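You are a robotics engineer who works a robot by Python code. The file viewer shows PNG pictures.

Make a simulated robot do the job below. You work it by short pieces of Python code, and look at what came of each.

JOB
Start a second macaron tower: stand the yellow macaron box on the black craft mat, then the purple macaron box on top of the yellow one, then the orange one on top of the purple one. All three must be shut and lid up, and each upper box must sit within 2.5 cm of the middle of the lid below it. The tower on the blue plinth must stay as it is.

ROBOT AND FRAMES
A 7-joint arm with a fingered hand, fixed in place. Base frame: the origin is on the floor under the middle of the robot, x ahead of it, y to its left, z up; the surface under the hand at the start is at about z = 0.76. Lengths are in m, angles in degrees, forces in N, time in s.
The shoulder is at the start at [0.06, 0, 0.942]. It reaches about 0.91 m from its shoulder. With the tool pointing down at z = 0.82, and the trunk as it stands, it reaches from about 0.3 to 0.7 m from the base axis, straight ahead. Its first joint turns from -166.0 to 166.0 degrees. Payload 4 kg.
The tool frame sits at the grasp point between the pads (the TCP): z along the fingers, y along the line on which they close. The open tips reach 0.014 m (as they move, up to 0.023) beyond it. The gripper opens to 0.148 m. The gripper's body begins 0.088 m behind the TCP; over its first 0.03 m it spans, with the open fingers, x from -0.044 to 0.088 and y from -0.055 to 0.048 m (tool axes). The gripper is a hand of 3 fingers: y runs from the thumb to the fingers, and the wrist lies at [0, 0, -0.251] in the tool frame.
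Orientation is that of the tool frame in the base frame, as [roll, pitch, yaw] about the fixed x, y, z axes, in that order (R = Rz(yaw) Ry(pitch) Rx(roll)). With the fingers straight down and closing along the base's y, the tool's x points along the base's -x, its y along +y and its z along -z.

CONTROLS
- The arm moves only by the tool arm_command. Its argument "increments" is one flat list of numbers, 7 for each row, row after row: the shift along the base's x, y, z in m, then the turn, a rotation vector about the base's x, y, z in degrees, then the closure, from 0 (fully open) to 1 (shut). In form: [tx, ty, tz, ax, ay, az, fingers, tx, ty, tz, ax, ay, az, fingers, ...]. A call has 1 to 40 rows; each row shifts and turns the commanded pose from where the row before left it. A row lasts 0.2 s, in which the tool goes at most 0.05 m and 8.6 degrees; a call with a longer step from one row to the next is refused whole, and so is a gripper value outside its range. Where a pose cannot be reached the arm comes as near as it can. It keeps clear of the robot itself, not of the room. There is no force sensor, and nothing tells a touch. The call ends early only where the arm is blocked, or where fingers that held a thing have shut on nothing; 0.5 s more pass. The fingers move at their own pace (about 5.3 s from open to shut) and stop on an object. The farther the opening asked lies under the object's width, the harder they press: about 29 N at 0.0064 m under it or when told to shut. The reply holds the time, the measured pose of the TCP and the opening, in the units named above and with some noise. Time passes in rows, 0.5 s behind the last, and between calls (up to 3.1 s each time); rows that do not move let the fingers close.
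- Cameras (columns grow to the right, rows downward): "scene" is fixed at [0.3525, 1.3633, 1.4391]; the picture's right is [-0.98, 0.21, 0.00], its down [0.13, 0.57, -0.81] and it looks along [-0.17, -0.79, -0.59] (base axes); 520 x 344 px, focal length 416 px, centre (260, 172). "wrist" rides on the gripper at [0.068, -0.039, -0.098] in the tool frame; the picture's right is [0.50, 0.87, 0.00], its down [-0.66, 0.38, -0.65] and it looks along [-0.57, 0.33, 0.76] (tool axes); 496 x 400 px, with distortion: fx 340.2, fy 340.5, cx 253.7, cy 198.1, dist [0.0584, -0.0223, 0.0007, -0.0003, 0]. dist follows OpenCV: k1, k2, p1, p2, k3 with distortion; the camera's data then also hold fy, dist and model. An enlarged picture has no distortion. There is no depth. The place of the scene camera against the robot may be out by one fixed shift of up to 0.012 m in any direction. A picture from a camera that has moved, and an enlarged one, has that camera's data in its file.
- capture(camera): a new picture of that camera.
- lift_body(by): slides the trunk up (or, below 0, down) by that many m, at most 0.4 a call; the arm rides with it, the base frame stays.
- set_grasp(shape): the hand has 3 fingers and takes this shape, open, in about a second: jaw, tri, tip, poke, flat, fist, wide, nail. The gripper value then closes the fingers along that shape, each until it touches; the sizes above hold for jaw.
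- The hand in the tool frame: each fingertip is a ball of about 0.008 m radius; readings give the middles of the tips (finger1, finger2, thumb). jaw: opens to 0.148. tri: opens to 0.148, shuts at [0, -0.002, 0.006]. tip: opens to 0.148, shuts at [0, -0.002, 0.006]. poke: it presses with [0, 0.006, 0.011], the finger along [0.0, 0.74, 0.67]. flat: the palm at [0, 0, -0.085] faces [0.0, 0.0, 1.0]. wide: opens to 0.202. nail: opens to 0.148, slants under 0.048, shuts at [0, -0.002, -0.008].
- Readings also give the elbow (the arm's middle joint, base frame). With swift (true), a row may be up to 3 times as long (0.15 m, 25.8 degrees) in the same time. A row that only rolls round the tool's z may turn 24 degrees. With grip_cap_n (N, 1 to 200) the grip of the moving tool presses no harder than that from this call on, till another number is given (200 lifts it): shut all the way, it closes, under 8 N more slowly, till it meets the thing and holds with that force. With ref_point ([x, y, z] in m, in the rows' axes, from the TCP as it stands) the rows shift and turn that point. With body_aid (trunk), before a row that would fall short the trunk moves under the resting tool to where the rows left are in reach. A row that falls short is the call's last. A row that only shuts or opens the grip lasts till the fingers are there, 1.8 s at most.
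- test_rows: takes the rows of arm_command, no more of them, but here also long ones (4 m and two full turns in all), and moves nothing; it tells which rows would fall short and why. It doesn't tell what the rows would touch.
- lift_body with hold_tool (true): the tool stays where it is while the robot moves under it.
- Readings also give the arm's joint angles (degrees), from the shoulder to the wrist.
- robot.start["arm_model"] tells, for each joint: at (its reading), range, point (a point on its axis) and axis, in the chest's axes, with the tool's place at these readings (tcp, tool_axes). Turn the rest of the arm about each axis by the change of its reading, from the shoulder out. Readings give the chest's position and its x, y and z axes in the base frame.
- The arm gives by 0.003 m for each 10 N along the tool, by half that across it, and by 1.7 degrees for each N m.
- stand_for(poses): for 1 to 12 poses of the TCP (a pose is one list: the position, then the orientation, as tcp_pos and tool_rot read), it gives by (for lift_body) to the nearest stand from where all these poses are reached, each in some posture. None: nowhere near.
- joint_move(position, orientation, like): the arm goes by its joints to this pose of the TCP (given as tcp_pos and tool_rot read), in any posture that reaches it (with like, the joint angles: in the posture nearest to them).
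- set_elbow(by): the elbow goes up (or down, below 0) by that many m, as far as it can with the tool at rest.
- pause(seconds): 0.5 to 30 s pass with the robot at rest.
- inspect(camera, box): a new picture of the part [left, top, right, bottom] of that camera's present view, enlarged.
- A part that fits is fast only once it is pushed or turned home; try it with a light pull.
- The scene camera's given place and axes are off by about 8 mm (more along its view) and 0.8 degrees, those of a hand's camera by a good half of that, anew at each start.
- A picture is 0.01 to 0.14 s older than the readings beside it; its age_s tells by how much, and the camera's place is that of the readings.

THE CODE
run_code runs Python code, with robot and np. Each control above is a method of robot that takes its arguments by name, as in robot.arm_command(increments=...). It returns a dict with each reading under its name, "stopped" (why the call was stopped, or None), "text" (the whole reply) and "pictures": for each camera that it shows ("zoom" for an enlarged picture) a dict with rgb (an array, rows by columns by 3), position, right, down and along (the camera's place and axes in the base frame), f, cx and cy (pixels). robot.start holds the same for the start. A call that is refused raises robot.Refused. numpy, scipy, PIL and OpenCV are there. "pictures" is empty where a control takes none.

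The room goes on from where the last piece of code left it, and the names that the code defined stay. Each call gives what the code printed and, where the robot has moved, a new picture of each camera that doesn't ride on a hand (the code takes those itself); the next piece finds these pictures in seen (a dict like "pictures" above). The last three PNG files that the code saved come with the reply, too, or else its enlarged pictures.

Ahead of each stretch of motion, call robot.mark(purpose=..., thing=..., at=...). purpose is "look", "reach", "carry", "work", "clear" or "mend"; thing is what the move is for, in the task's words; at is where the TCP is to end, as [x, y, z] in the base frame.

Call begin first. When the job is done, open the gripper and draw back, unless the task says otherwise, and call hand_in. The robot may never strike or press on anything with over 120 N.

Request:
begin()

```text
The code runs in /workdir/runs/start0.
t: 0.0
tcp_pos: [0.1319, 0.3381, 0.9582]
tool_rot: [-180.0, 0.0, -180.0]
grip_width: 0.1477
shape: jaw
fingertips: [[0.0709, 0.0409, 0.0059], [-0.0713, 0.0407, 0.0061], [0.0005, -0.0829, 0.0062]]
joint angles: [-68.8, -1.7, 9.1, 110.7, 0.3, 71.0, -12.2]
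elbow: [0.0633, 0.0246, 1.283]
trunk travel left (down, up): [-0.377, 0.213]
chest position: [0.0013, 0.0, 0.9429]
chest axes: [[1.0, 0.0, 0.0], [0.0, 1.0, -0.0001], [0.0, 0.0001, 1.0]]
at 0 s; pictures: scene
```

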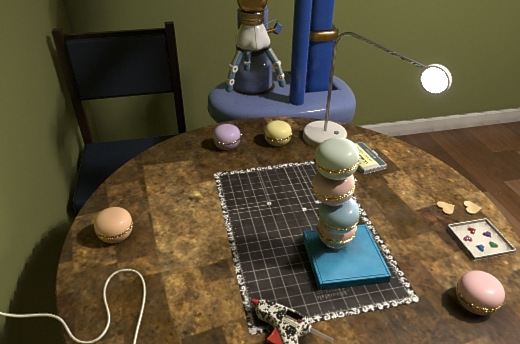

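```python
import numpy as np, cv2
from PIL import Image
print({k:v for k,v in robot.start.items() if k not in ('pictures',)})
r=robot.capture(camera='scene')
p=r['pictures']['scene']
print({k:v for k,v in p.items() if k!='rgb'})
Image.fromarray(p['rgb']).resize((1560,1032),Image.LANCZOS).save('scene.png')
S0=p
r=robot.capture(camera='wrist')
p=r['pictures']['wrist']
print({k:v for k,v in p.items() if k!='rgb'})
Image.fromarray(p['rgb']).resize((992,800),Image.LANCZOS).save('wrist.png')
W0=p
```

```text
{'stopped': None, 'text': 't: 0.0\ntcp_pos: [0.1319, 0.3381, 0.9582]\ntool_rot: [-180.0, 0.0, -180.0]\ngrip_width: 0.1477\nshape: jaw\nfingertips: [[0.0709, 0.0409, 0.0059], [-0.0713, 0.0407, 0.0061], [0.0005, -0.0829, 0.0062]]\njoint angles: [-68.8, -1.7, 9.1, 110.7, 0.3, 71.0, -12.2]\nelbow: [0.0633, 0.0246, 1.283]\ntrunk travel left (down, up): [-0.377, 0.213]\nchest position: [0.0013, 0.0, 0.9429]\nchest axes: [[1.0, 0.0, 0.0], [0.0, 1.0, -0.0001], [0.0, 0.0001, 1.0]]', 't': 0.0, 'tcp_pos': [0.1319, 0.3381, 0.9582], 'tool_rot': [-180.0, 0.0, -180.0], 'grip_width': 0.1477, 'shape': 'jaw', 'fingertips': [[0.0709, 0.0409, 0.0059], [-0.0713, 0.0407, 0.0061], [0.0005, -0.0829, 0.0062]], 'joint angles': [-68.8, -1.7, 9.1, 110.7, 0.3, 71.0, -12.2], 'elbow': [0.0633, 0.0246, 1.283], 'trunk travel left (down, up)': [-0.377, 0.213], 'chest position': [0.0013, 0.0, 0.9429], 'chest axes': [[1.0, 0.0, 0.0], [0.0, 1.0, -0.0001], [0.0, 0.0001, 1.0]], 'arm_model': {'at': [-68.82, -1.69, 9.12, 110.7, 0.29, 70.97, -12.16], 'range': [[-164.0, 164.0], [-84.0, 118.0], [-147.0, 147.0], [2.0, 147.0], [-164.0, 164.0], [-115.0, 115.0], [-172.0, 172.0]], 'point': [[0.06, -0.0001, -0.1617], [0.06, -0.0001, 0.0002], [0.059, -0.0029, 0.1011], [0.0641, 0.0263, 0.3377], [0.087, 0.1336, 0.3385], [0.1308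, 0.3368, 0.2668], [0.1308, 0.3368, 0.1968]], 'axis': [[0.0, 0.0001, -1.0], [-0.9324, 0.3614, 0.0001], [-0.0106, -0.0276, 0.9996], [-0.9779, 0.2091, -0.0046], [0.1991, 0.9241, -0.3261], [-0.9776, 0.2106, 0.0001], [-0.0001, 0.0, -1.0]], 'slides': [False, False, False, False, False, False, False], 'tcp': [0.1308, 0.3368, 0.0161], 'tool_axes': [[-1.0, 0.0, 0.0001], [0.0, 1.0, 0.0], [-0.0001, 0.0, -1.0]]}}
{'position': array([0.3525, 1.3633, 1.4391]), 'right': array([-0.9767,  0.2145,  0.    ]), 'down': array([ 0.126 ,  0.5736, -0.8094]), 'along': array([-0.1736, -0.7905, -0.5873]), 'f': 416.2, 'cx': 260.0, 'cy': 172.0, 'age_s': 0.038}
{'position': array([0.0623, 0.2972, 1.0557]), 'right': array([-0.4992,  0.8664, -0.    ]), 'down': array([0.6565, 0.3783, 0.6527]), 'along': array([ 0.5655,  0.3258, -0.7576]), 'f': 340.2, 'cx': 253.7, 'cy': 198.1, 'fy': 340.5, 'dist': array([ 0.0584, -0.0223,  0.0007, -0.0003,  0.    ]), 'model': 'radial', 'age_s': 0.037}
at 0 s; pictures: scene.png, wrist.png
```

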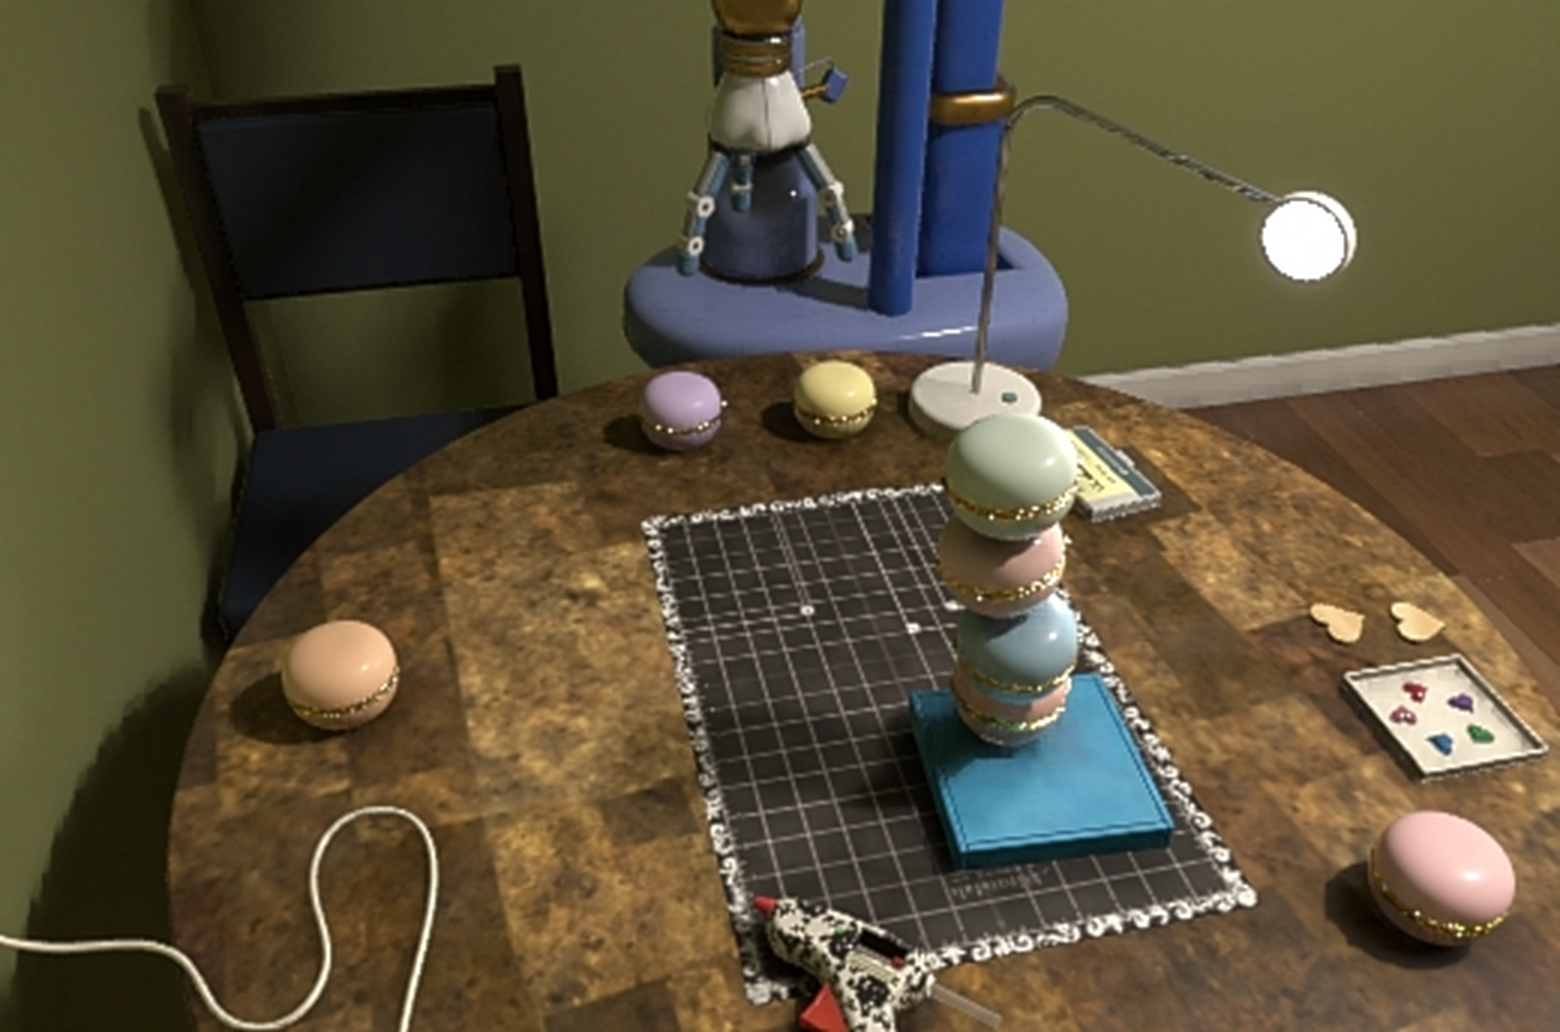

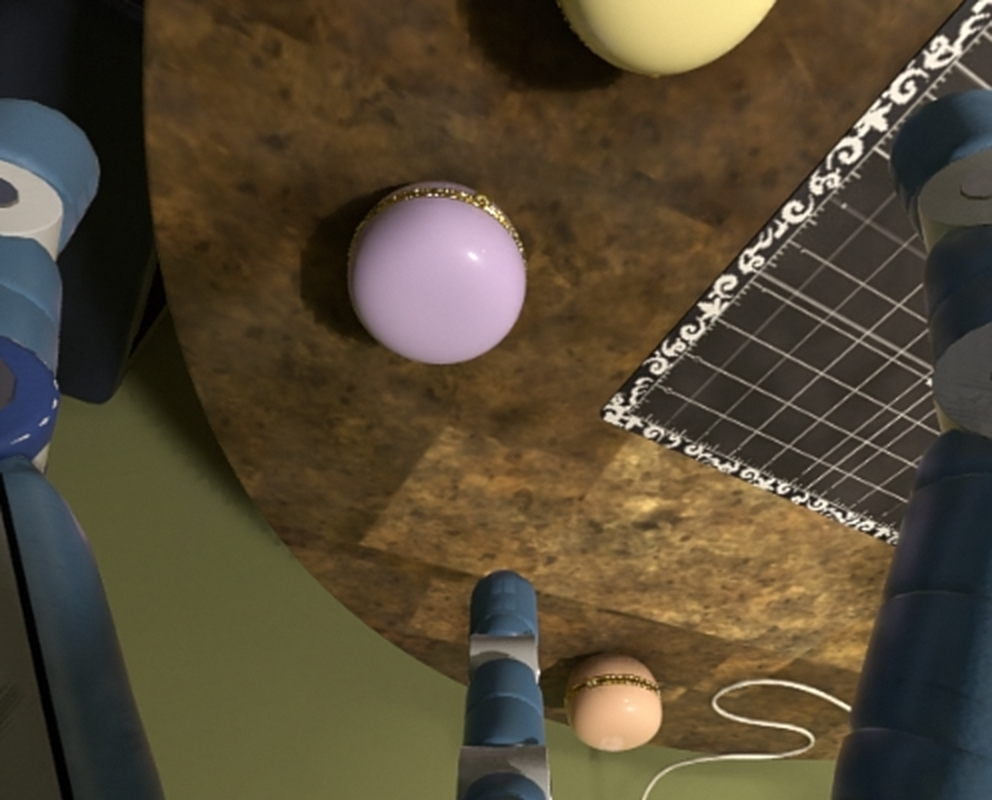

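```python
Z={}
def zoom(name,cam,box):
    r=robot.inspect(camera=cam,box=box)
    p=r['pictures']['zoom']
    Z[name]=p
    Image.fromarray(p['rgb']).save(name+'.png')
    print(name,p['rgb'].shape,{k:v for k,v in p.items() if k!='rgb'})
    return p
zoom('s_py','scene',[205,105,305,165])
zoom('s_or','scene',[80,195,150,255])
zoom('s_tw','scene',[280,125,410,295])
```

```text
s_py (344, 520, 3) {'position': array([0.3525, 1.3633, 1.4391]), 'right': array([-0.9767,  0.2145,  0.    ]), 'down': array([ 0.126 ,  0.5736, -0.8094]), 'along': array([-0.1736, -0.7905, -0.5873]), 'f': 2164.3, 'cx': 286.0, 'cy': 364.4, 'age_s': 0.038}
s_or (344, 520, 3) {'position': array([0.3525, 1.3633, 1.4391]), 'right': array([-0.9767,  0.2145,  0.    ]), 'down': array([ 0.126 ,  0.5736, -0.8094]), 'along': array([-0.1736, -0.7905, -0.5873]), 'f': 2386.2, 'cx': 1091.3, 'cy': -131.9, 'age_s': 0.038}
s_tw (344, 520, 3) {'position': array([0.3525, 1.3633, 1.4391]), 'right': array([-0.9767,  0.2145,  0.    ]), 'down': array([ 0.126 ,  0.5736, -0.8094]), 'along': array([-0.1736, -0.7905, -0.5873]), 'f': 842.2, 'cx': 88.0, 'cy': 95.1, 'age_s': 0.038}
at 0 s; pictures: s_py.png, s_or.png, s_tw.png
```

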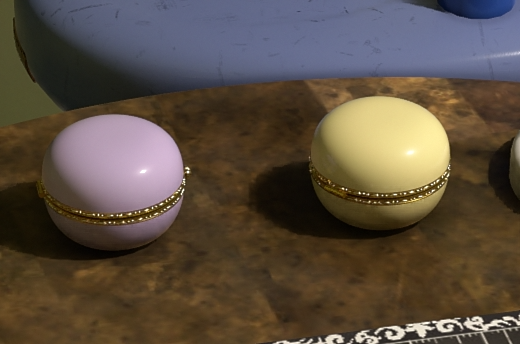

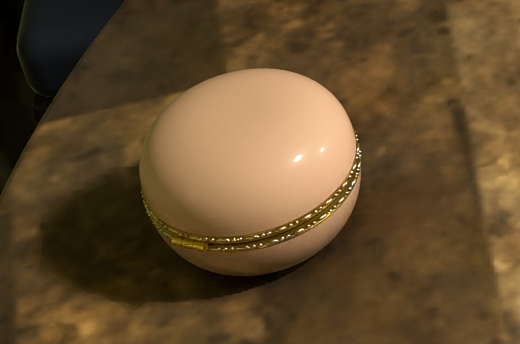

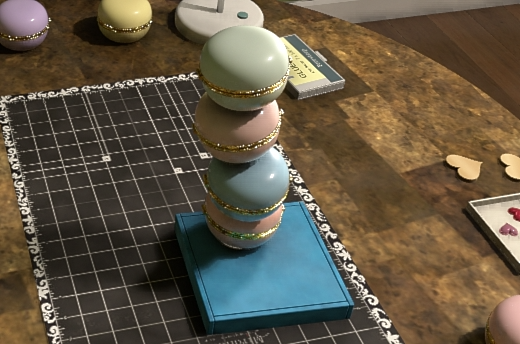

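```python
zoom('w_p','wrist',[160,80,280,195])
zoom('w_o','wrist',[270,315,345,385])
zoom('w_y','wrist',[265,0,405,100])
```

```text
w_p (394, 496, 3) {'position': array([0.0623, 0.2972, 1.0557]), 'right': array([-0.4992,  0.8664, -0.    ]), 'down': array([0.6565, 0.3783, 0.6527]), 'along': array([ 0.5655,  0.3258, -0.7576]), 'f': 1174.8, 'cx': 363.6, 'cy': 405.0, 'age_s': 0.037}
w_o (394, 496, 3) {'position': array([0.0623, 0.2972, 1.0557]), 'right': array([-0.4992,  0.8664, -0.    ]), 'down': array([0.6565, 0.3783, 0.6527]), 'along': array([ 0.5655,  0.3258, -0.7576]), 'f': 1967.3, 'cx': -59.9, 'cy': -668.2, 'age_s': 0.037}
w_y (394, 496, 3) {'position': array([0.0623, 0.2972, 1.0557]), 'right': array([-0.4992,  0.8664, -0.    ]), 'down': array([0.6565, 0.3783, 0.6527]), 'along': array([ 0.5655,  0.3258, -0.7576]), 'f': 1221.6, 'cx': -40.2, 'cy': 715.9, 'age_s': 0.037}
at 0 s; pictures: w_p.png, w_o.png, w_y.png
```

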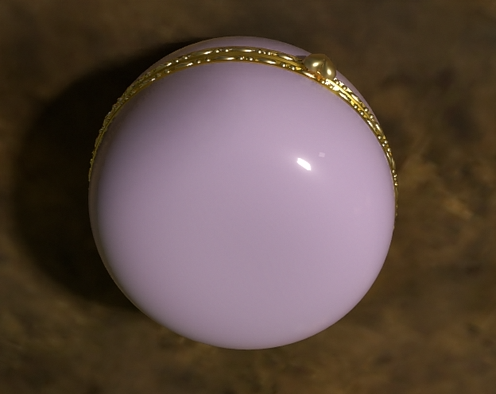

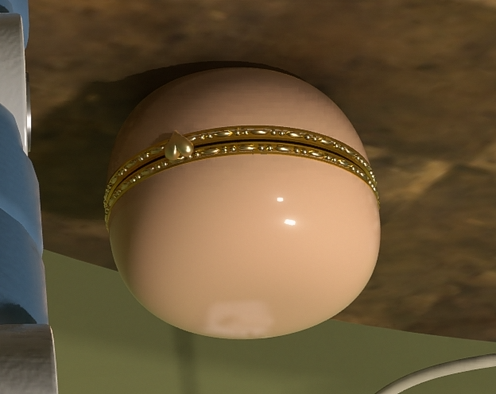

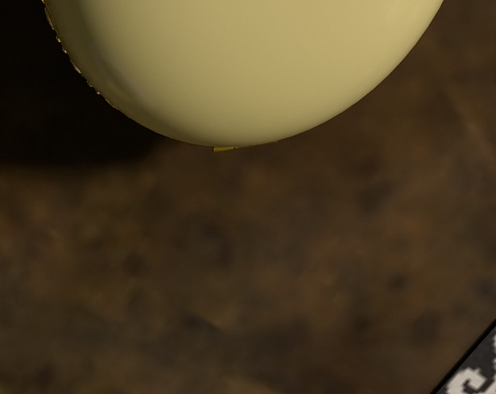

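```python
zoom('s_p','scene',[197,117,257,157])
zoom('s_y','scene',[248,113,308,153])
zoom('s_lamp','scene',[280,10,480,160])
```

```text
s_p (344, 520, 3) {'position': array([0.3525, 1.3633, 1.4391]), 'right': array([-0.9767,  0.2145,  0.    ]), 'down': array([ 0.126 ,  0.5736, -0.8094]), 'along': array([-0.1736, -0.7905, -0.5873]), 'f': 3579.3, 'cx': 543.8, 'cy': 473.0, 'age_s': 0.038}
s_y (344, 520, 3) {'position': array([0.3525, 1.3633, 1.4391]), 'right': array([-0.9767,  0.2145,  0.    ]), 'down': array([ 0.126 ,  0.5736, -0.8094]), 'along': array([-0.1736, -0.7905, -0.5873]), 'f': 3579.3, 'cx': 105.2, 'cy': 507.4, 'age_s': 0.038}
s_lamp (344, 520, 3) {'position': array([0.3525, 1.3633, 1.4391]), 'right': array([-0.9767,  0.2145,  0.    ]), 'down': array([ 0.126 ,  0.5736, -0.8094]), 'along': array([-0.1736, -0.7905, -0.5873]), 'f': 954.5, 'cx': -15.2, 'cy': 371.5, 'age_s': 0.038}
at 0 s; pictures: s_p.png, s_y.png, s_lamp.png
```

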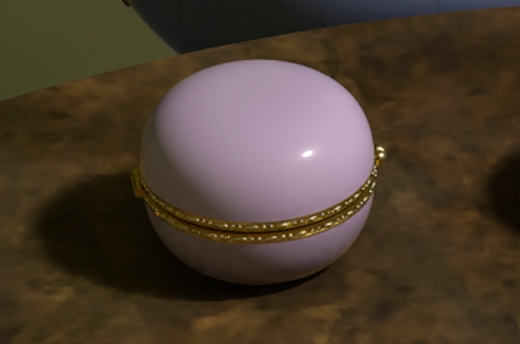

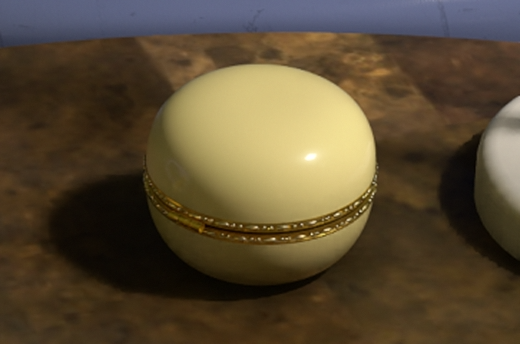

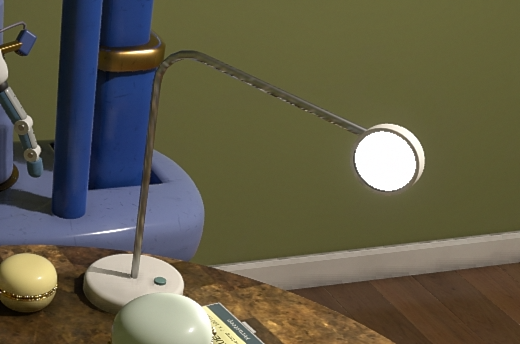

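```python
def ray(p,u,v):
    if 'dist' in p and p.get('dist') is not None:
        K=np.array([[p['f'],0,p['cx']],[0,p.get('fy',p['f']),p['cy']],[0,0,1]])
        x,y=cv2.undistortPoints(np.array([[[u,v]]],float),K,np.array(p['dist']))[0,0]
    else:
        x=(u-p['cx'])/p['f']; y=(v-p['cy'])/p.get('fy',p['f'])
    d=np.array(p['along'])+x*np.array(p['right'])+y*np.array(p['down'])
    return np.array(p['position']),d/np.linalg.norm(d)
def onz(p,u,v,z):
    o,d=ray(p,u,v); return o+d*(z-o[2])/d[2]
def proj(p,X):
    X=np.atleast_2d(X)-np.array(p['position'])
    x=X@np.array(p['right']); y=X@np.array(p['down']); z=X@np.array(p['along'])
    x=x/z;y=y/z
    if p.get('dist') is not None:
        k1,k2,p1,p2,k3=p['dist']; r2=x*x+y*y; q=1+k1*r2+k2*r2**2+k3*r2**3
        x,y=x*q+2*p1*x*y+p2*(r2+2*x*x), y*q+p1*(r2+2*y*y)+2*p2*x*y
    return np.c_[x*p['f']+p['cx'],y*p.get('fy',p['f'])+p['cy']]
def tri(*obs):
    A=np.zeros((3,3));b=np.zeros(3);R=[]
    for p,u,v in obs:
        o,d=ray(p,u,v);M=np.eye(3)-np.outer(d,d);A+=M;b+=M@o;R.append((o,M))
    X=np.linalg.solve(A,b)
    return X,[np.linalg.norm(M@(X-o)) for o,M in R]
np.set_printoptions(precision=4,suppress=True)
print('mat corner',tri((S0,642/3,521/3),(W0,601/2,413/2)))
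print('purple clasp',tri((Z['s_p'],380,153),(Z['w_p'],318,67)))
print('purple ctr',tri((Z['s_p'],257,172),(Z['w_p'],243,193)))
print('orange ctr',tri((Z['s_or'],251,172),(Z['w_o'],243,203)))
for z in (0.75,0.76):
  print(z)
  for n,(u,v) in dict(m1=(642,521),m2=(750,1003),m3=(1256,903),lamp=(975,410),pl1=(957,868),pl2=(1168,846),pl3=(912,715)).items():
    print(n,onz(S0,u/3,v/3,z))
  print('y',onz(Z['s_y'],261,174,z+0.028),'p',onz(Z['s_p'],257,172,z+.028),'o',onz(Z['s_or'],251,172,z+.028))
```

```text
mat corner (array([0.269 , 0.4658, 0.7781]), [np.float64(0.013003675836234392), np.float64(0.013003675836234293)])
purple clasp (array([0.174 , 0.3409, 0.8153]), [np.float64(0.010801467956263971), np.float64(0.010801467956263994)])
purple ctr (array([0.2149, 0.3409, 0.8111]), [np.float64(0.012467790896587547), np.float64(0.012467790896587613)])
orange ctr (array([0.5125, 0.6456, 0.8002]), [np.float64(0.014678291024367192), np.float64(0.014678291024367218)])
0.75
m1 [0.2765 0.4159 0.75  ]
m2 [0.2754 0.9268 0.75  ]
m3 [-0.0642  0.9268  0.75  ]
lamp [-0.0951  0.2927  0.75  ]
pl1 [0.1188 0.8577 0.75  ]
pl2 [-0.0292  0.8711  0.75  ]
pl3 [0.1055 0.7126 0.75  ]
y [0.0582 0.2855 0.778 ] p [0.2176 0.2735 0.778 ] o [0.531 0.604 0.778]
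0.76
m1 [0.2776 0.4296 0.76  ]
m2 [0.2766 0.9332 0.76  ]
m3 [-0.0582  0.9331  0.76  ]
lamp [-0.0886  0.3082  0.76  ]
pl1 [0.1222 0.865  0.76  ]
pl2 [-0.0237  0.8783  0.76  ]
pl3 [0.1091 0.722  0.76  ]
y [0.0627 0.3018 0.788 ] p [0.2197 0.29   0.788 ] o [0.5283 0.6154 0.788 ]
at 0 s; pictures: none, as the robot has not moved
```

```python
from scipy.spatial.transform import Rotation as Rot
def Rm(rot): return Rot.from_euler('xyz',rot,degrees=True).as_matrix()
def tips(r): return np.array(r['tcp_pos'])+np.array(r['fingertips'])@Rm(r['tool_rot']).T
def show(name,p,pts=None,s=2,out=None,lines=None):
    im=cv2.resize(p['rgb'],None,fx=s,fy=s,interpolation=cv2.INTER_CUBIC).copy()
    if pts is not None:
        for u,v in proj(p,pts):
            if abs(u)<5000 and abs(v)<5000: cv2.drawMarker(im,(int(round(u*s)),int(round(v*s))),(255,0,0),cv2.MARKER_CROSS,10,1)
    Image.fromarray(im).save((out or name)+'.png')
T0=tips(robot.start);print(T0)
p=zoom('s_h','scene',[215,20,305,100]);show('s_h',p,T0)
print(proj(p,T0))
p=zoom('w_f','wrist',[210,270,300,350]);show('w_f',p,T0)
print(proj(p,T0))
p=zoom('w_m','wrist',[290,60,490,290]);show('w_m',p)
```

```text
[[0.061  0.379  0.9523]
 [0.2032 0.3788 0.9521]
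 [0.1314 0.2552 0.952 ]]
s_h (344, 520, 3) {'position': array([0.3525, 1.3633, 1.4391]), 'right': array([-0.9767,  0.2145,  0.    ]), 'down': array([ 0.126 ,  0.5736, -0.8094]), 'along': array([-0.1736, -0.7905, -0.5873]), 'f': 1789.7, 'cx': 260.0, 'cy': 653.6, 'age_s': 0.038}
[[378.1406 320.7261]
 [152.7114 342.7639]
 [227.589  252.2387]]
w_f (394, 496, 3) {'position': array([0.0623, 0.2972, 1.0557]), 'right': array([-0.4992,  0.8664, -0.    ]), 'down': array([0.6565, 0.3783, 0.6527]), 'along': array([ 0.5655,  0.3258, -0.7576]), 'f': 1709.3, 'cx': 241.2, 'cy': -359.6, 'age_s': 0.037}
[[1413.8487 -972.772 ]
 [ 244.5396  156.1962]
 [-924.3095 -987.8626]]
w_m (394, 496, 3) {'position': array([0.0623, 0.2972, 1.0557]), 'right': array([-0.4992,  0.8664, -0.    ]), 'down': array([0.6565, 0.3783, 0.6527]), 'along': array([ 0.5655,  0.3258, -0.7576]), 'f': 587.8, 'cx': 62.5, 'cy': 236.4, 'age_s': 0.037}
at 0 s; pictures: s_h.png, w_f.png, w_m.png
```

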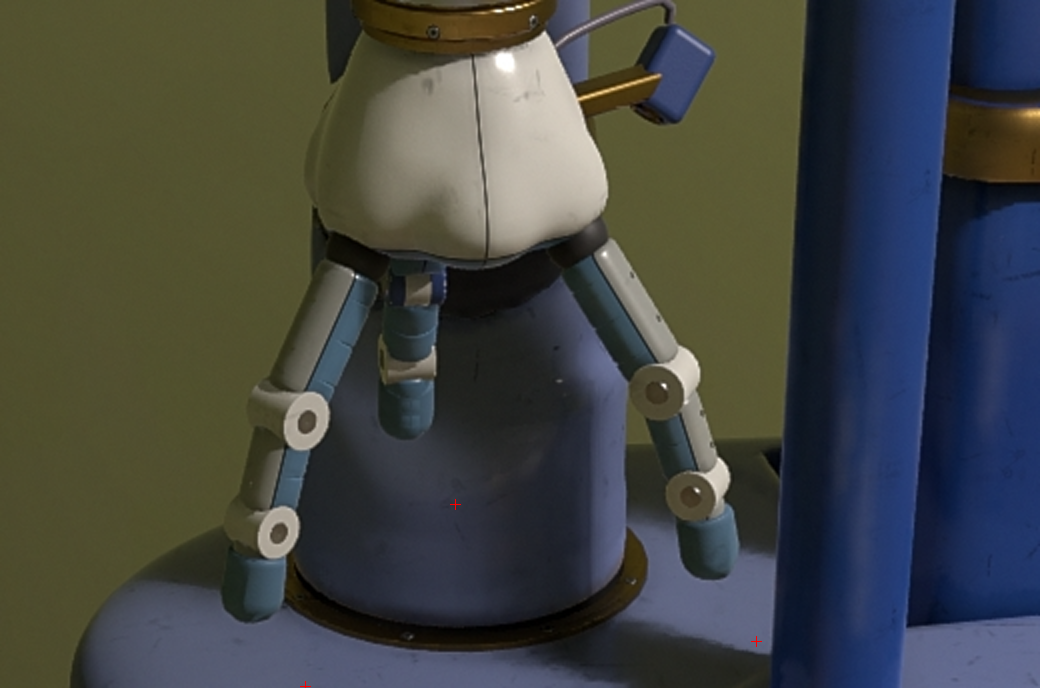

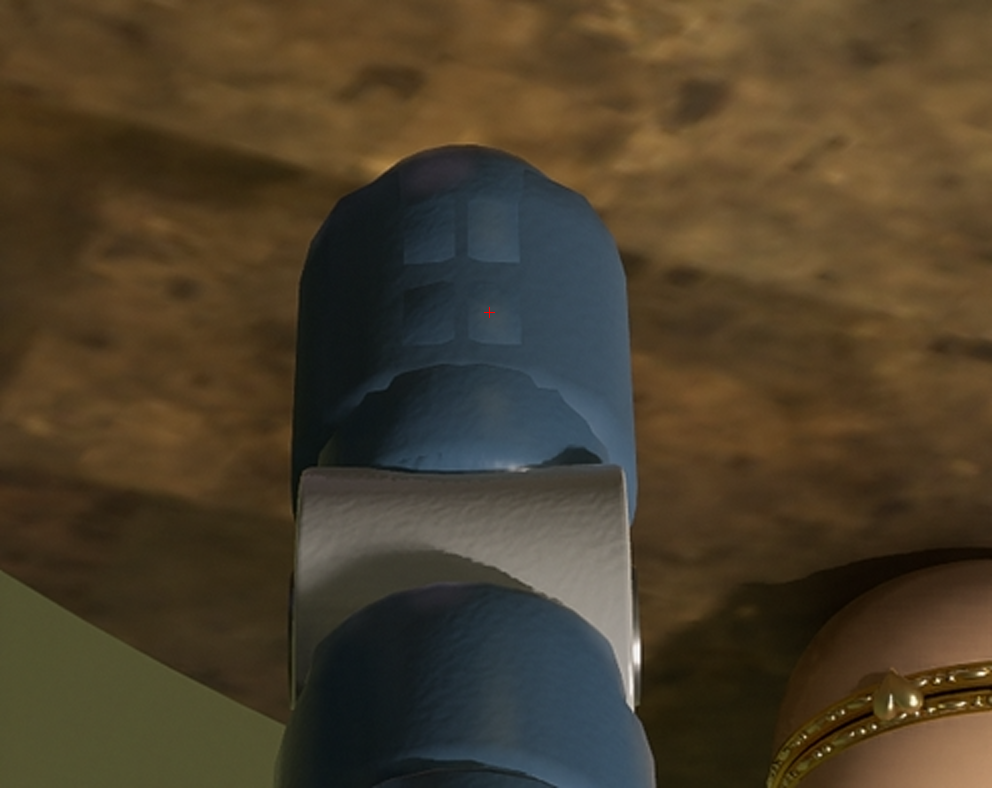

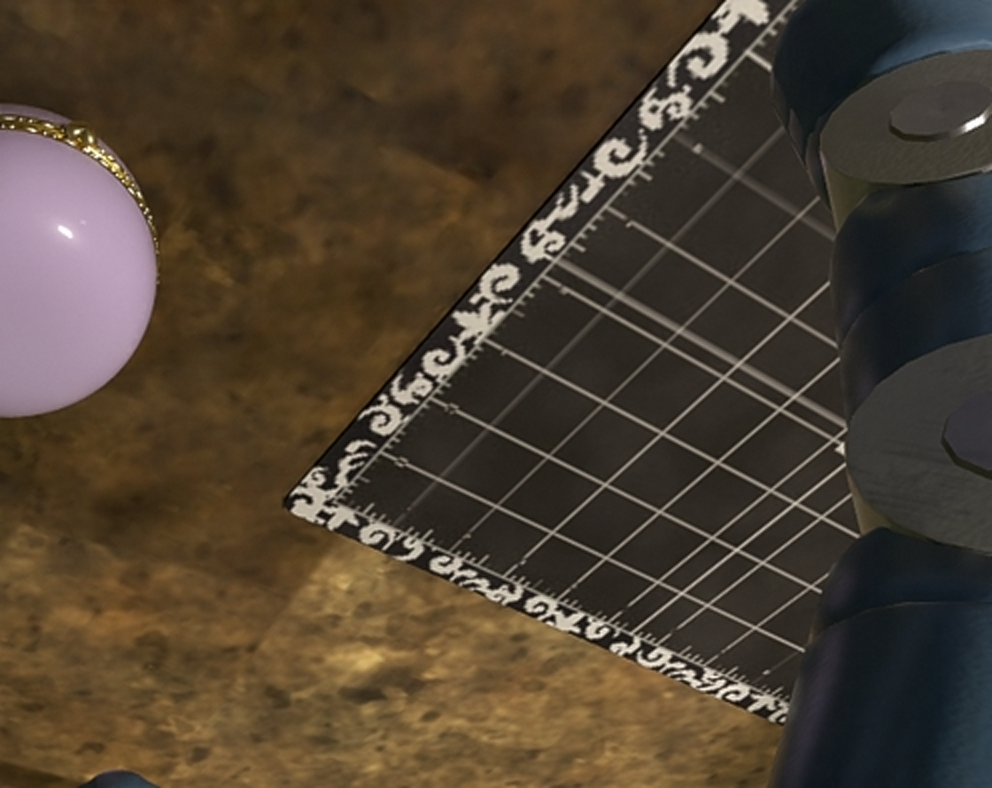

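```python
def mosaic(cam,s=3,region=None):
    r=robot.capture(camera=cam);p0=r['pictures'][cam]
    H,W=p0['rgb'].shape[:2]
    P=dict(position=p0['position'],right=p0['right'],down=p0['down'],along=p0['along'],f=p0['f']*s,cx=p0['cx']*s,cy=p0['cy']*s,cam=cam)
    acc=np.zeros((H*s,W*s,3));wt=np.zeros((H*s,W*s))
    w,h=W/s,H/s
    x0,y0,x1,y1=region or (0,0,W,H)
    nx=int(np.ceil((x1-x0-w)/(w*.9)))+1;ny=int(np.ceil((y1-y0-h)/(h*.9)))+1
    for l in np.linspace(x0,x1-w,max(nx,1)):
        for t in np.linspace(y0,y1-h,max(ny,1)):
            q=robot.inspect(camera=cam,box=[int(l),int(t),int(l+w),int(t+h)])['pictures']['zoom']
            k=P['f']/q['f']
            M=np.array([[k,0,P['cx']-k*q['cx']+.5*k-.5],[0,k,P['cy']-k*q['cy']+.5*k-.5]])
            m=np.outer(np.hanning(q['rgb'].shape[0]+2)[1:-1],np.hanning(q['rgb'].shape[1]+2)[1:-1]).astype(np.float32)**.5+1e-3
            acc+=cv2.warpAffine(q['rgb'].astype(np.float32)*m[...,None],M,(W*s,H*s));wt+=cv2.warpAffine(m,M,(W*s,H*s))
    P['rgb']=(acc/np.maximum(wt,1e-9)[...,None]).clip(0,255).astype(np.uint8)
    return P,r
import time;t=time.time()
SM,_=mosaic('scene',3);WM,rr=mosaic('wrist',2)
print(time.time()-t, rr.keys())
def ortho(p,z,x0,x1,y0,y1,res=0.001):
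    xs=np.arange(x0,x1,res);ys=np.arange(y1,y0,-res)
    X,Y=np.meshgrid(xs,ys)
    P=np.c_[X.ravel(),Y.ravel(),np.full(X.size,z)]
    uv=proj(p,P).astype(np.float32)-.5
    uv[((P-p['position'])@p['along'])<0.01]=-10
    return cv2.remap(p['rgb'],uv[:,0].reshape(X.shape),uv[:,1].reshape(X.shape),cv2.INTER_LINEAR)
Image.fromarray(SM['rgb']).save('SM.png')
a=ortho(SM,.76,-.3,.7,.15,1.05);b=ortho(WM,.76,-.3,.7,.15,1.05)
Image.fromarray(a).save('oa.png');Image.fromarray(b).save('ob.png')
```

```text
11.731102705001831 dict_keys(['stopped', 'text', 'taken', 'pictures'])
at 0 s; pictures: SM.png, oa.png, ob.png
```

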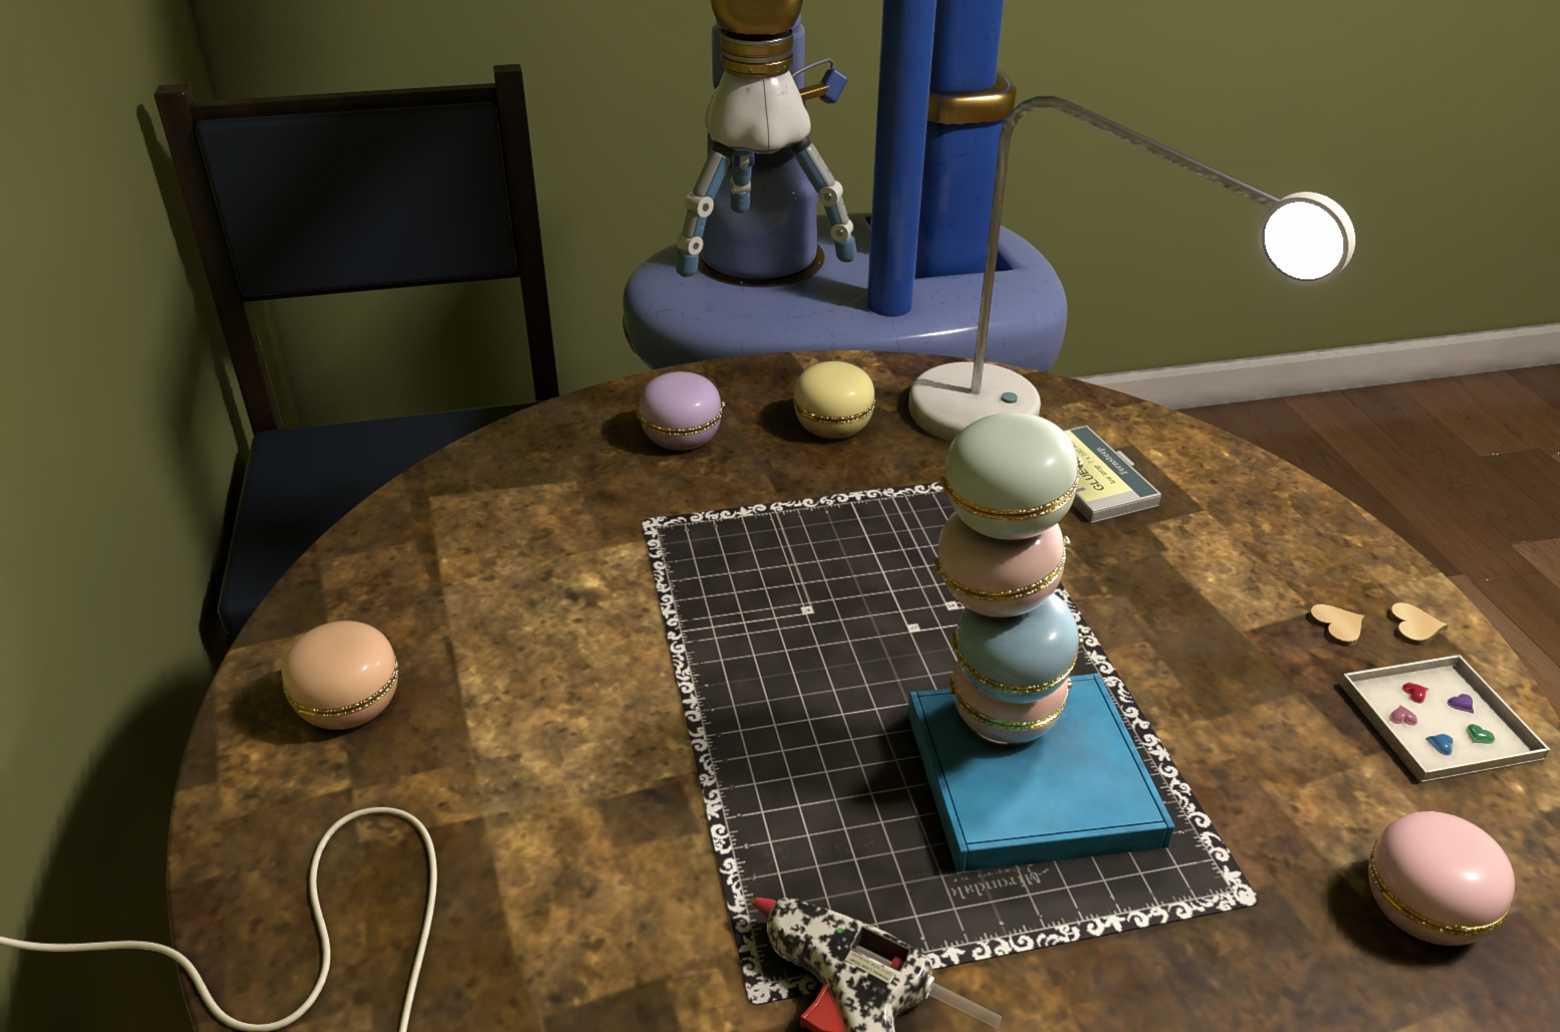

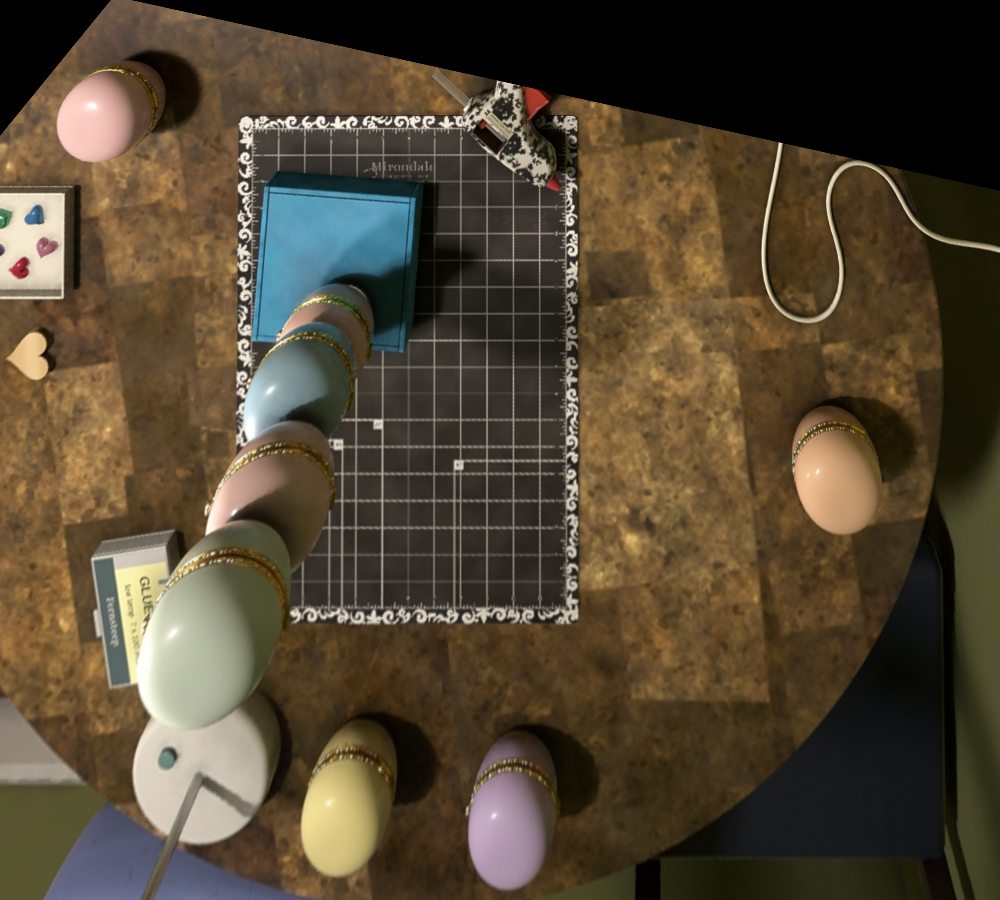

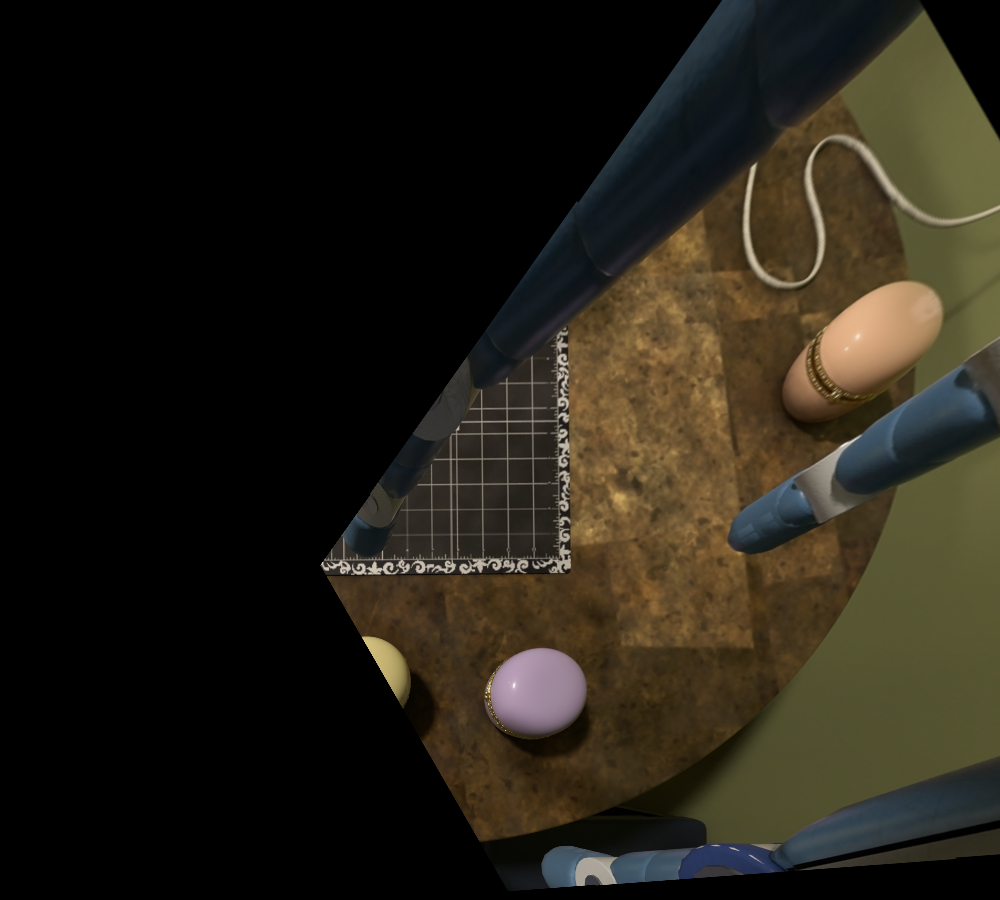

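```python
from scipy.optimize import least_squares
cal=np.zeros(13);cal[12]=.76
def isscene(p): return np.linalg.norm(np.array(p['position'])-[0.3525,1.3633,1.4391])<1e-3
def C(p,c=None):
    c=cal if c is None else c
    q=dict(p);A=np.c_[p['right'],p['down'],p['along']]
    if isscene(p):
        q['position']=p['position']+c[0:3];A=Rot.from_rotvec(c[3:6]).as_matrix()@A
    else:
        q['position']=p['position']+A@c[6:9];A=A@Rot.from_rotvec(c[9:12]).as_matrix()
    q['right'],q['down'],q['along']=A.T
    return q
def onzs(p,uv,z):
    uv=np.atleast_2d(uv)
    d=p['along']+np.outer((uv[:,0]-p['cx'])/p['f'],p['right'])+np.outer((uv[:,1]-p['cy'])/p['f'],p['down'])
    return p['position']+d*((z-p['position'][2])/d[:,2])[:,None]
def hp(im):
    g=np.log(cv2.cvtColor(im,cv2.COLOR_RGB2GRAY).astype(np.float32)+10)
    return cv2.GaussianBlur(g,(0,0),1.0)-cv2.GaussianBlur(g,(0,0),6)
def match(pa,pb,srch=12,box=(-.3,.7,.15,1.05),thr=.75,h=16,step=20):
    z=cal[12];A=C(pa);B=C(pb)
    a0=ortho(A,z,*box);b0=ortho(B,z,*box);a=hp(a0);b=hp(b0);out=[]
    for i in range(h+srch,a.shape[0]-h-srch,step):
        for j in range(h+srch,a.shape[1]-h-srch,step):
            if a0[i-h-4:i+h+5,j-h-4:j+h+5].max(2).min()==0 or b0[i-h-4:i+h+5,j-h-4:j+h+5].max(2).min()==0: continue
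            m=cv2.matchTemplate(b[i-h-srch:i+h+srch+1,j-h-srch:j+h+srch+1],a[i-h:i+h+1,j-h:j+h+1],cv2.TM_CCOEFF_NORMED)
            _,mx,_,(x,y)=cv2.minMaxLoc(m)
            if mx<thr or x in(0,2*srch) or y in (0,2*srch): continue
            Hs=np.array([[m[y,x-1]-2*mx+m[y,x+1],(m[y+1,x+1]+m[y-1,x-1]-m[y+1,x-1]-m[y-1,x+1])/4],[0,m[y-1,x]-2*mx+m[y+1,x]]]);Hs[1,0]=Hs[0,1]
            if np.linalg.eigvalsh(-Hs).min()<.02: continue
            dx,dy=-np.linalg.solve(Hs,[(m[y,x+1]-m[y,x-1])/2,(m[y+1,x]-m[y-1,x])/2])
            Xa=[box[0]+j*.001,box[3]-i*.001,z];Xb=[Xa[0]+(x+dx-srch)*.001,Xa[1]-(y+dy-srch)*.001,z]
            out.append(np.r_[proj(A,Xa)[0],proj(B,Xb)[0],Xa[:2]])
    return np.array(out)
def o2p(p,j,i): return proj(p,[-.3+j*.001,1.05-i*.001,.76])[0]
M0=np.array([np.r_[o2p(SM,*a),o2p(WM,*b),1,1] for a,b in [((578,623),(571,573)),((769,701),(753,647)),((808,321),(785,286)),((860,161),(838,138)),((636,546),(623,497))]])
KP=[(Z['s_h'],(709/2,552/2),T0[0],1.5),(Z['s_h'],(252/2,593/2),T0[1],1.5),(Z['s_h'],(405/2,413/2),T0[2],1.5),(Z['w_f'],(465/2,310/2),T0[1],6)]
PAIRS=[(SM,WM,M0)]
EXTRA=[]
MATH=.002
def onmat(M): return (M[:,4]>-.06)&(M[:,4]<.275)&(M[:,5]>.47)&(M[:,5]<.97)
def res(c):
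    r=[c[0:3]/.009,c[3:6]/np.radians(.7),c[6:9]/.003,c[9:12]/np.radians(.4),[(c[12]-.76)/.01]]
    for p,uv,X,s in KP: r.append((proj(C(p,c),X)[0]-uv)/s)
    for pa,pb,M in PAIRS:
        z=c[12]+MATH*onmat(M)
        e=(onzs(C(pa,c),M[:,:2],z)-onzs(C(pb,c),M[:,2:4],z))[:,:2].ravel()/.001
        r.append(np.sign(e)*np.sqrt(np.log1p(e*e))*min(1,np.sqrt(40/len(M))))
    for f in EXTRA: r.append(f(c))
    return np.concatenate(r)
def solve():
    global cal
    s=least_squares(res,cal,x_scale=.01);cal=s.x
    sd=np.sqrt(np.diag(np.linalg.inv(s.jac.T@s.jac)))
    print('scene',cal[:3],np.degrees(cal[3:6]),'wrist',cal[6:9],np.degrees(cal[9:12]),'z',cal[12],'cost',s.cost);print(' sd',sd)
solve()
for it in range(2):
    M=match(SM,WM);print(len(M));PAIRS=[(SM,WM,M)];solve()
z=cal[12]+MATH*onmat(M)
e=(onzs(C(SM),M[:,:2],z)-onzs(C(WM),M[:,2:4],z));print(np.median(abs(e),0),e[onmat(M)].mean(0))
for p,uv,X,s in KP: print(proj(C(p),X)[0]-uv)
print('purple clasp',tri((C(Z['s_p']),380,153),(C(Z['w_p']),318,67)))
print('purple ctr',tri((C(Z['s_p']),257,172),(C(Z['w_p']),243,193)))
print('orange ctr',tri((C(Z['s_or']),251,172),(C(Z['w_o']),243,203)))
show('s_h',C(Z['s_h']),np.r_[T0,[C(WM)['position']]])
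a=ortho(C(SM),cal[12],-.3,.7,.15,1.05);b=ortho(C(WM),cal[12],-.3,.7,.15,1.05)
Image.fromarray(a//2+b//2).save('oa.png')
```

```text
scene [-0.0083  0.0032 -0.0118] [ 0.8675  0.0813 -0.261 ] wrist [ 0.0013 -0.0003  0.0013] [-0.2282  0.0764  0.3301] z 0.7620750185425323 cost 8.431228531396313
 sd [0.0057 0.0059 0.0061 0.0047 0.0044 0.0045 0.0011 0.001  0.0025 0.0027
 0.0044 0.0037 0.0015]
351
scene [-0.0082  0.0009 -0.0112] [ 0.9724  0.1969 -0.2211] wrist [ 0.0015 -0.0011 -0.0032] [-0.0427  0.1624  0.5939] z 0.7606147581593867 cost 6.320532573168466
 sd [0.0046 0.0057 0.0035 0.0019 0.0017 0.0042 0.001  0.0007 0.0011 0.0013
 0.0033 0.0032 0.0013]
360
scene [-0.0084  0.0008 -0.0111] [ 0.9745  0.1865 -0.2141] wrist [ 0.0015 -0.001  -0.0032] [-0.036   0.1628  0.5931] z 0.7606210584163363 cost 8.122177260379187
 sd [0.0046 0.0057 0.0035 0.0019 0.0018 0.0042 0.001  0.0007 0.0011 0.0013
 0.0034 0.0032 0.0013]
[0. 0. 0.] [0.     0.0001 0.    ]
[-0.2101 -0.2669]
[0.233  0.1258]
[0.9656 0.2461]
[-0.8689  0.6724]
purple clasp (array([0.1697, 0.3502, 0.7913]), [np.float64(0.00016917471647447387), np.float64(0.00016917471647441668)])
purple ctr (array([0.2112, 0.3499, 0.7889]), [np.float64(0.00012128300561884859), np.float64(0.0001212830056188766)])
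orange ctr (array([0.5079, 0.6562, 0.7898]), [np.float64(0.00038288391432730824), np.float64(0.00038288391432734115)])
at 0 s; pictures: s_h.png, oa.png
```

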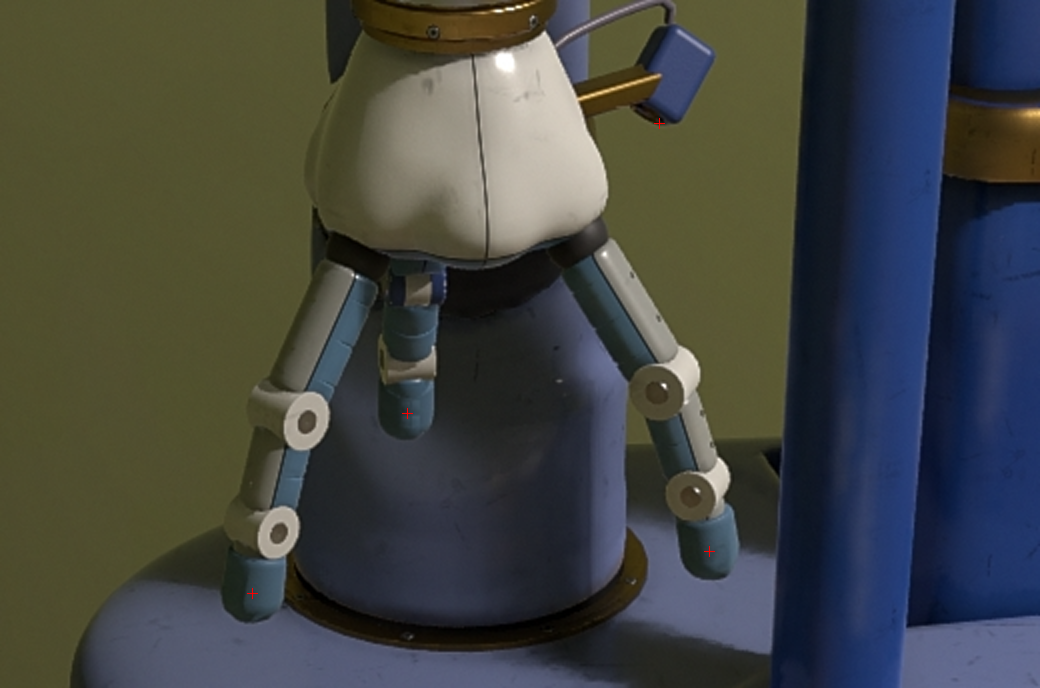

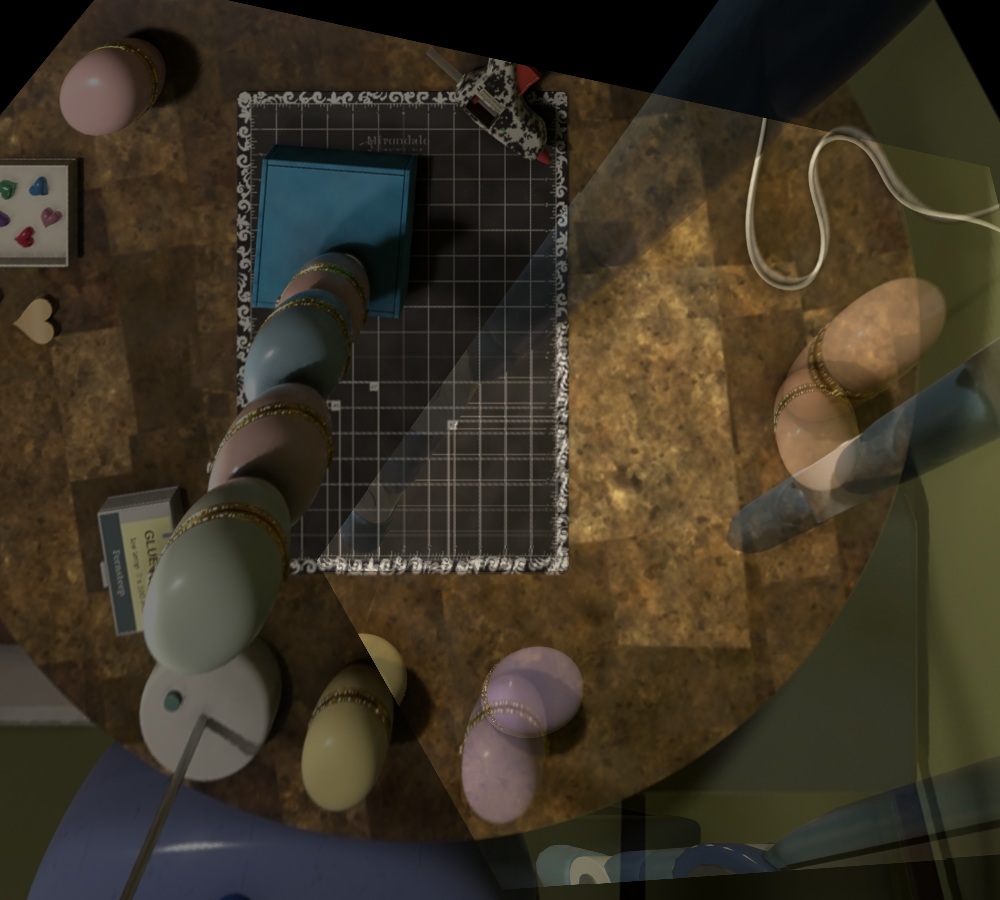

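```python
def profile(R,hb,ht,nb,nt,g=.003):
    a=np.linspace(0,np.pi/2,40)
    lo=np.c_[R*np.sin(a)**(2/nb),(hb-g)*(1-np.abs(np.cos(a))**(2/nb))]
    hi=np.c_[R*np.abs(np.cos(a))**(2/nt),hb+g+(ht-g)*np.sin(a)**(2/nt)]
    return np.r_[lo,hi]
def body(c,sh):
    pr=profile(*sh);t=np.linspace(0,2*np.pi,120,endpoint=False)
    return np.c_[np.outer(pr[:,0],np.cos(t)).ravel(),np.outer(pr[:,0],np.sin(t)).ravel(),np.repeat(pr[:,1],len(t))]+c
from scipy.spatial import ConvexHull
def sil(p,c,sh,pts):
    h=ConvexHull(proj(p,body(c,sh)))
    return (np.array(pts)@h.equations[:,:2].T+h.equations[:,2]).max(1)
def circ(c,r,z,n=360):
    t=np.linspace(0,2*np.pi,n);return np.c_[c[0]+r*np.cos(t),c[1]+r*np.sin(t),np.full(n,c[2]+z)]
def cdist(p,c,r,z,pts):
    q=proj(p,circ(c,r,z,90));h=ConvexHull(q[:-1])
    return (np.array(pts)@h.equations[:,:2].T+h.equations[:,2]).max(1)
def drawbox(p,boxes,name,s=2):
    im=cv2.resize(p['rgb'],None,fx=s,fy=s,interpolation=cv2.INTER_CUBIC).copy()
    im=(255*(im/255.)**.7).astype(np.uint8)
    for c,sh in boxes:
        q=proj(p,body(c,sh));h=ConvexHull(q)
        cv2.polylines(im,[np.round(q[h.vertices]*s).astype(np.int32)],True,(0,255,0),1)
        cv2.polylines(im,[np.round(proj(p,circ(c,sh[0],sh[1]))*s).astype(np.int32)],True,(255,0,0),1)
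    Image.fromarray(im).save(name+'.png')
SIL={'p':[('s_p',[(257,60),(200,70),(160,99),(141,145),(310,70),(350,95),(373,140),(372,205),(350,247),(305,276),(257,285),(205,275),(165,246),(147,212)],[(255,232),(200,225),(320,220),(160,202),(360,195)]),
          ('w_p',[(243,349),(150,318),(100,255),(89,200),(340,316),(385,255),(243,37),(200,42),(290,44)],[(243,54),(170,67),(370,122)])],
     'o':[('s_or',[(258,68),(200,83),(160,118),(141,160),(310,79),(345,110),(359,190),(330,240),(290,267),(245,276),(190,262)],[(240,244),(300,228),(340,195)]),
          ('w_o',[(243,339),(180,328),(130,287),(110,245),(310,327),(360,290),(380,240),(243,68),(180,80),(135,109),(300,78),(345,112)],[(243,140),(300,145),(350,168),(140,170)])],
     'y':[('s_y',[(260,64),(205,76),(165,105),(148,145),(315,75),(355,103),(374,145),(372,210),(350,249),(305,278),(260,286),(210,276),(170,246),(150,212)],[(260,233),(320,226),(360,202)]),
          ('w_y',[(222,147),(150,131),(300,132),(370,90),(420,35)],[])]}
zt=cal[12]
def rs(x):
    r=[]
    for i,k in enumerate('poy'):
        c=np.r_[x[2*i:2*i+2],zt];sh=x[6:11]
        for n,pts,ring in SIL[k]:
            p=C(Z[n]);sc=np.linalg.norm(p['position']-c)/p['f']*1000
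            r.append(sil(p,c,sh,pts)*sc)
            if ring: r.append(cdist(p,c,sh[0],sh[1],ring)*sc)
    return np.concatenate(r)
s=least_squares(rs,[.211,.35,.508,.656,.06,.36,.04,.028,.03,2.5,2.5],x_scale=[.01]*9+[1,1],diff_step=1e-4)
print(s.x,np.std(s.fun),abs(s.fun).max())
SH=s.x[6:11];B={k:np.r_[s.x[2*i:2*i+2],zt] for i,k in enumerate('poy')}
drawbox(C(Z['w_o']),[(B['o'],SH)],'a');drawbox(C(Z['s_p']),[(B['p'],SH)],'b');drawbox(C(Z['s_y']),[(B['y'],SH)],'c')
```

```text
[0.2111 0.3506 0.5074 0.6553 0.0617 0.3618 0.0385 0.0301 0.031  3.1745
 2.6114] 0.5362238364935065 1.7541215871591203
at 0 s; pictures: a.png, b.png, c.png
```

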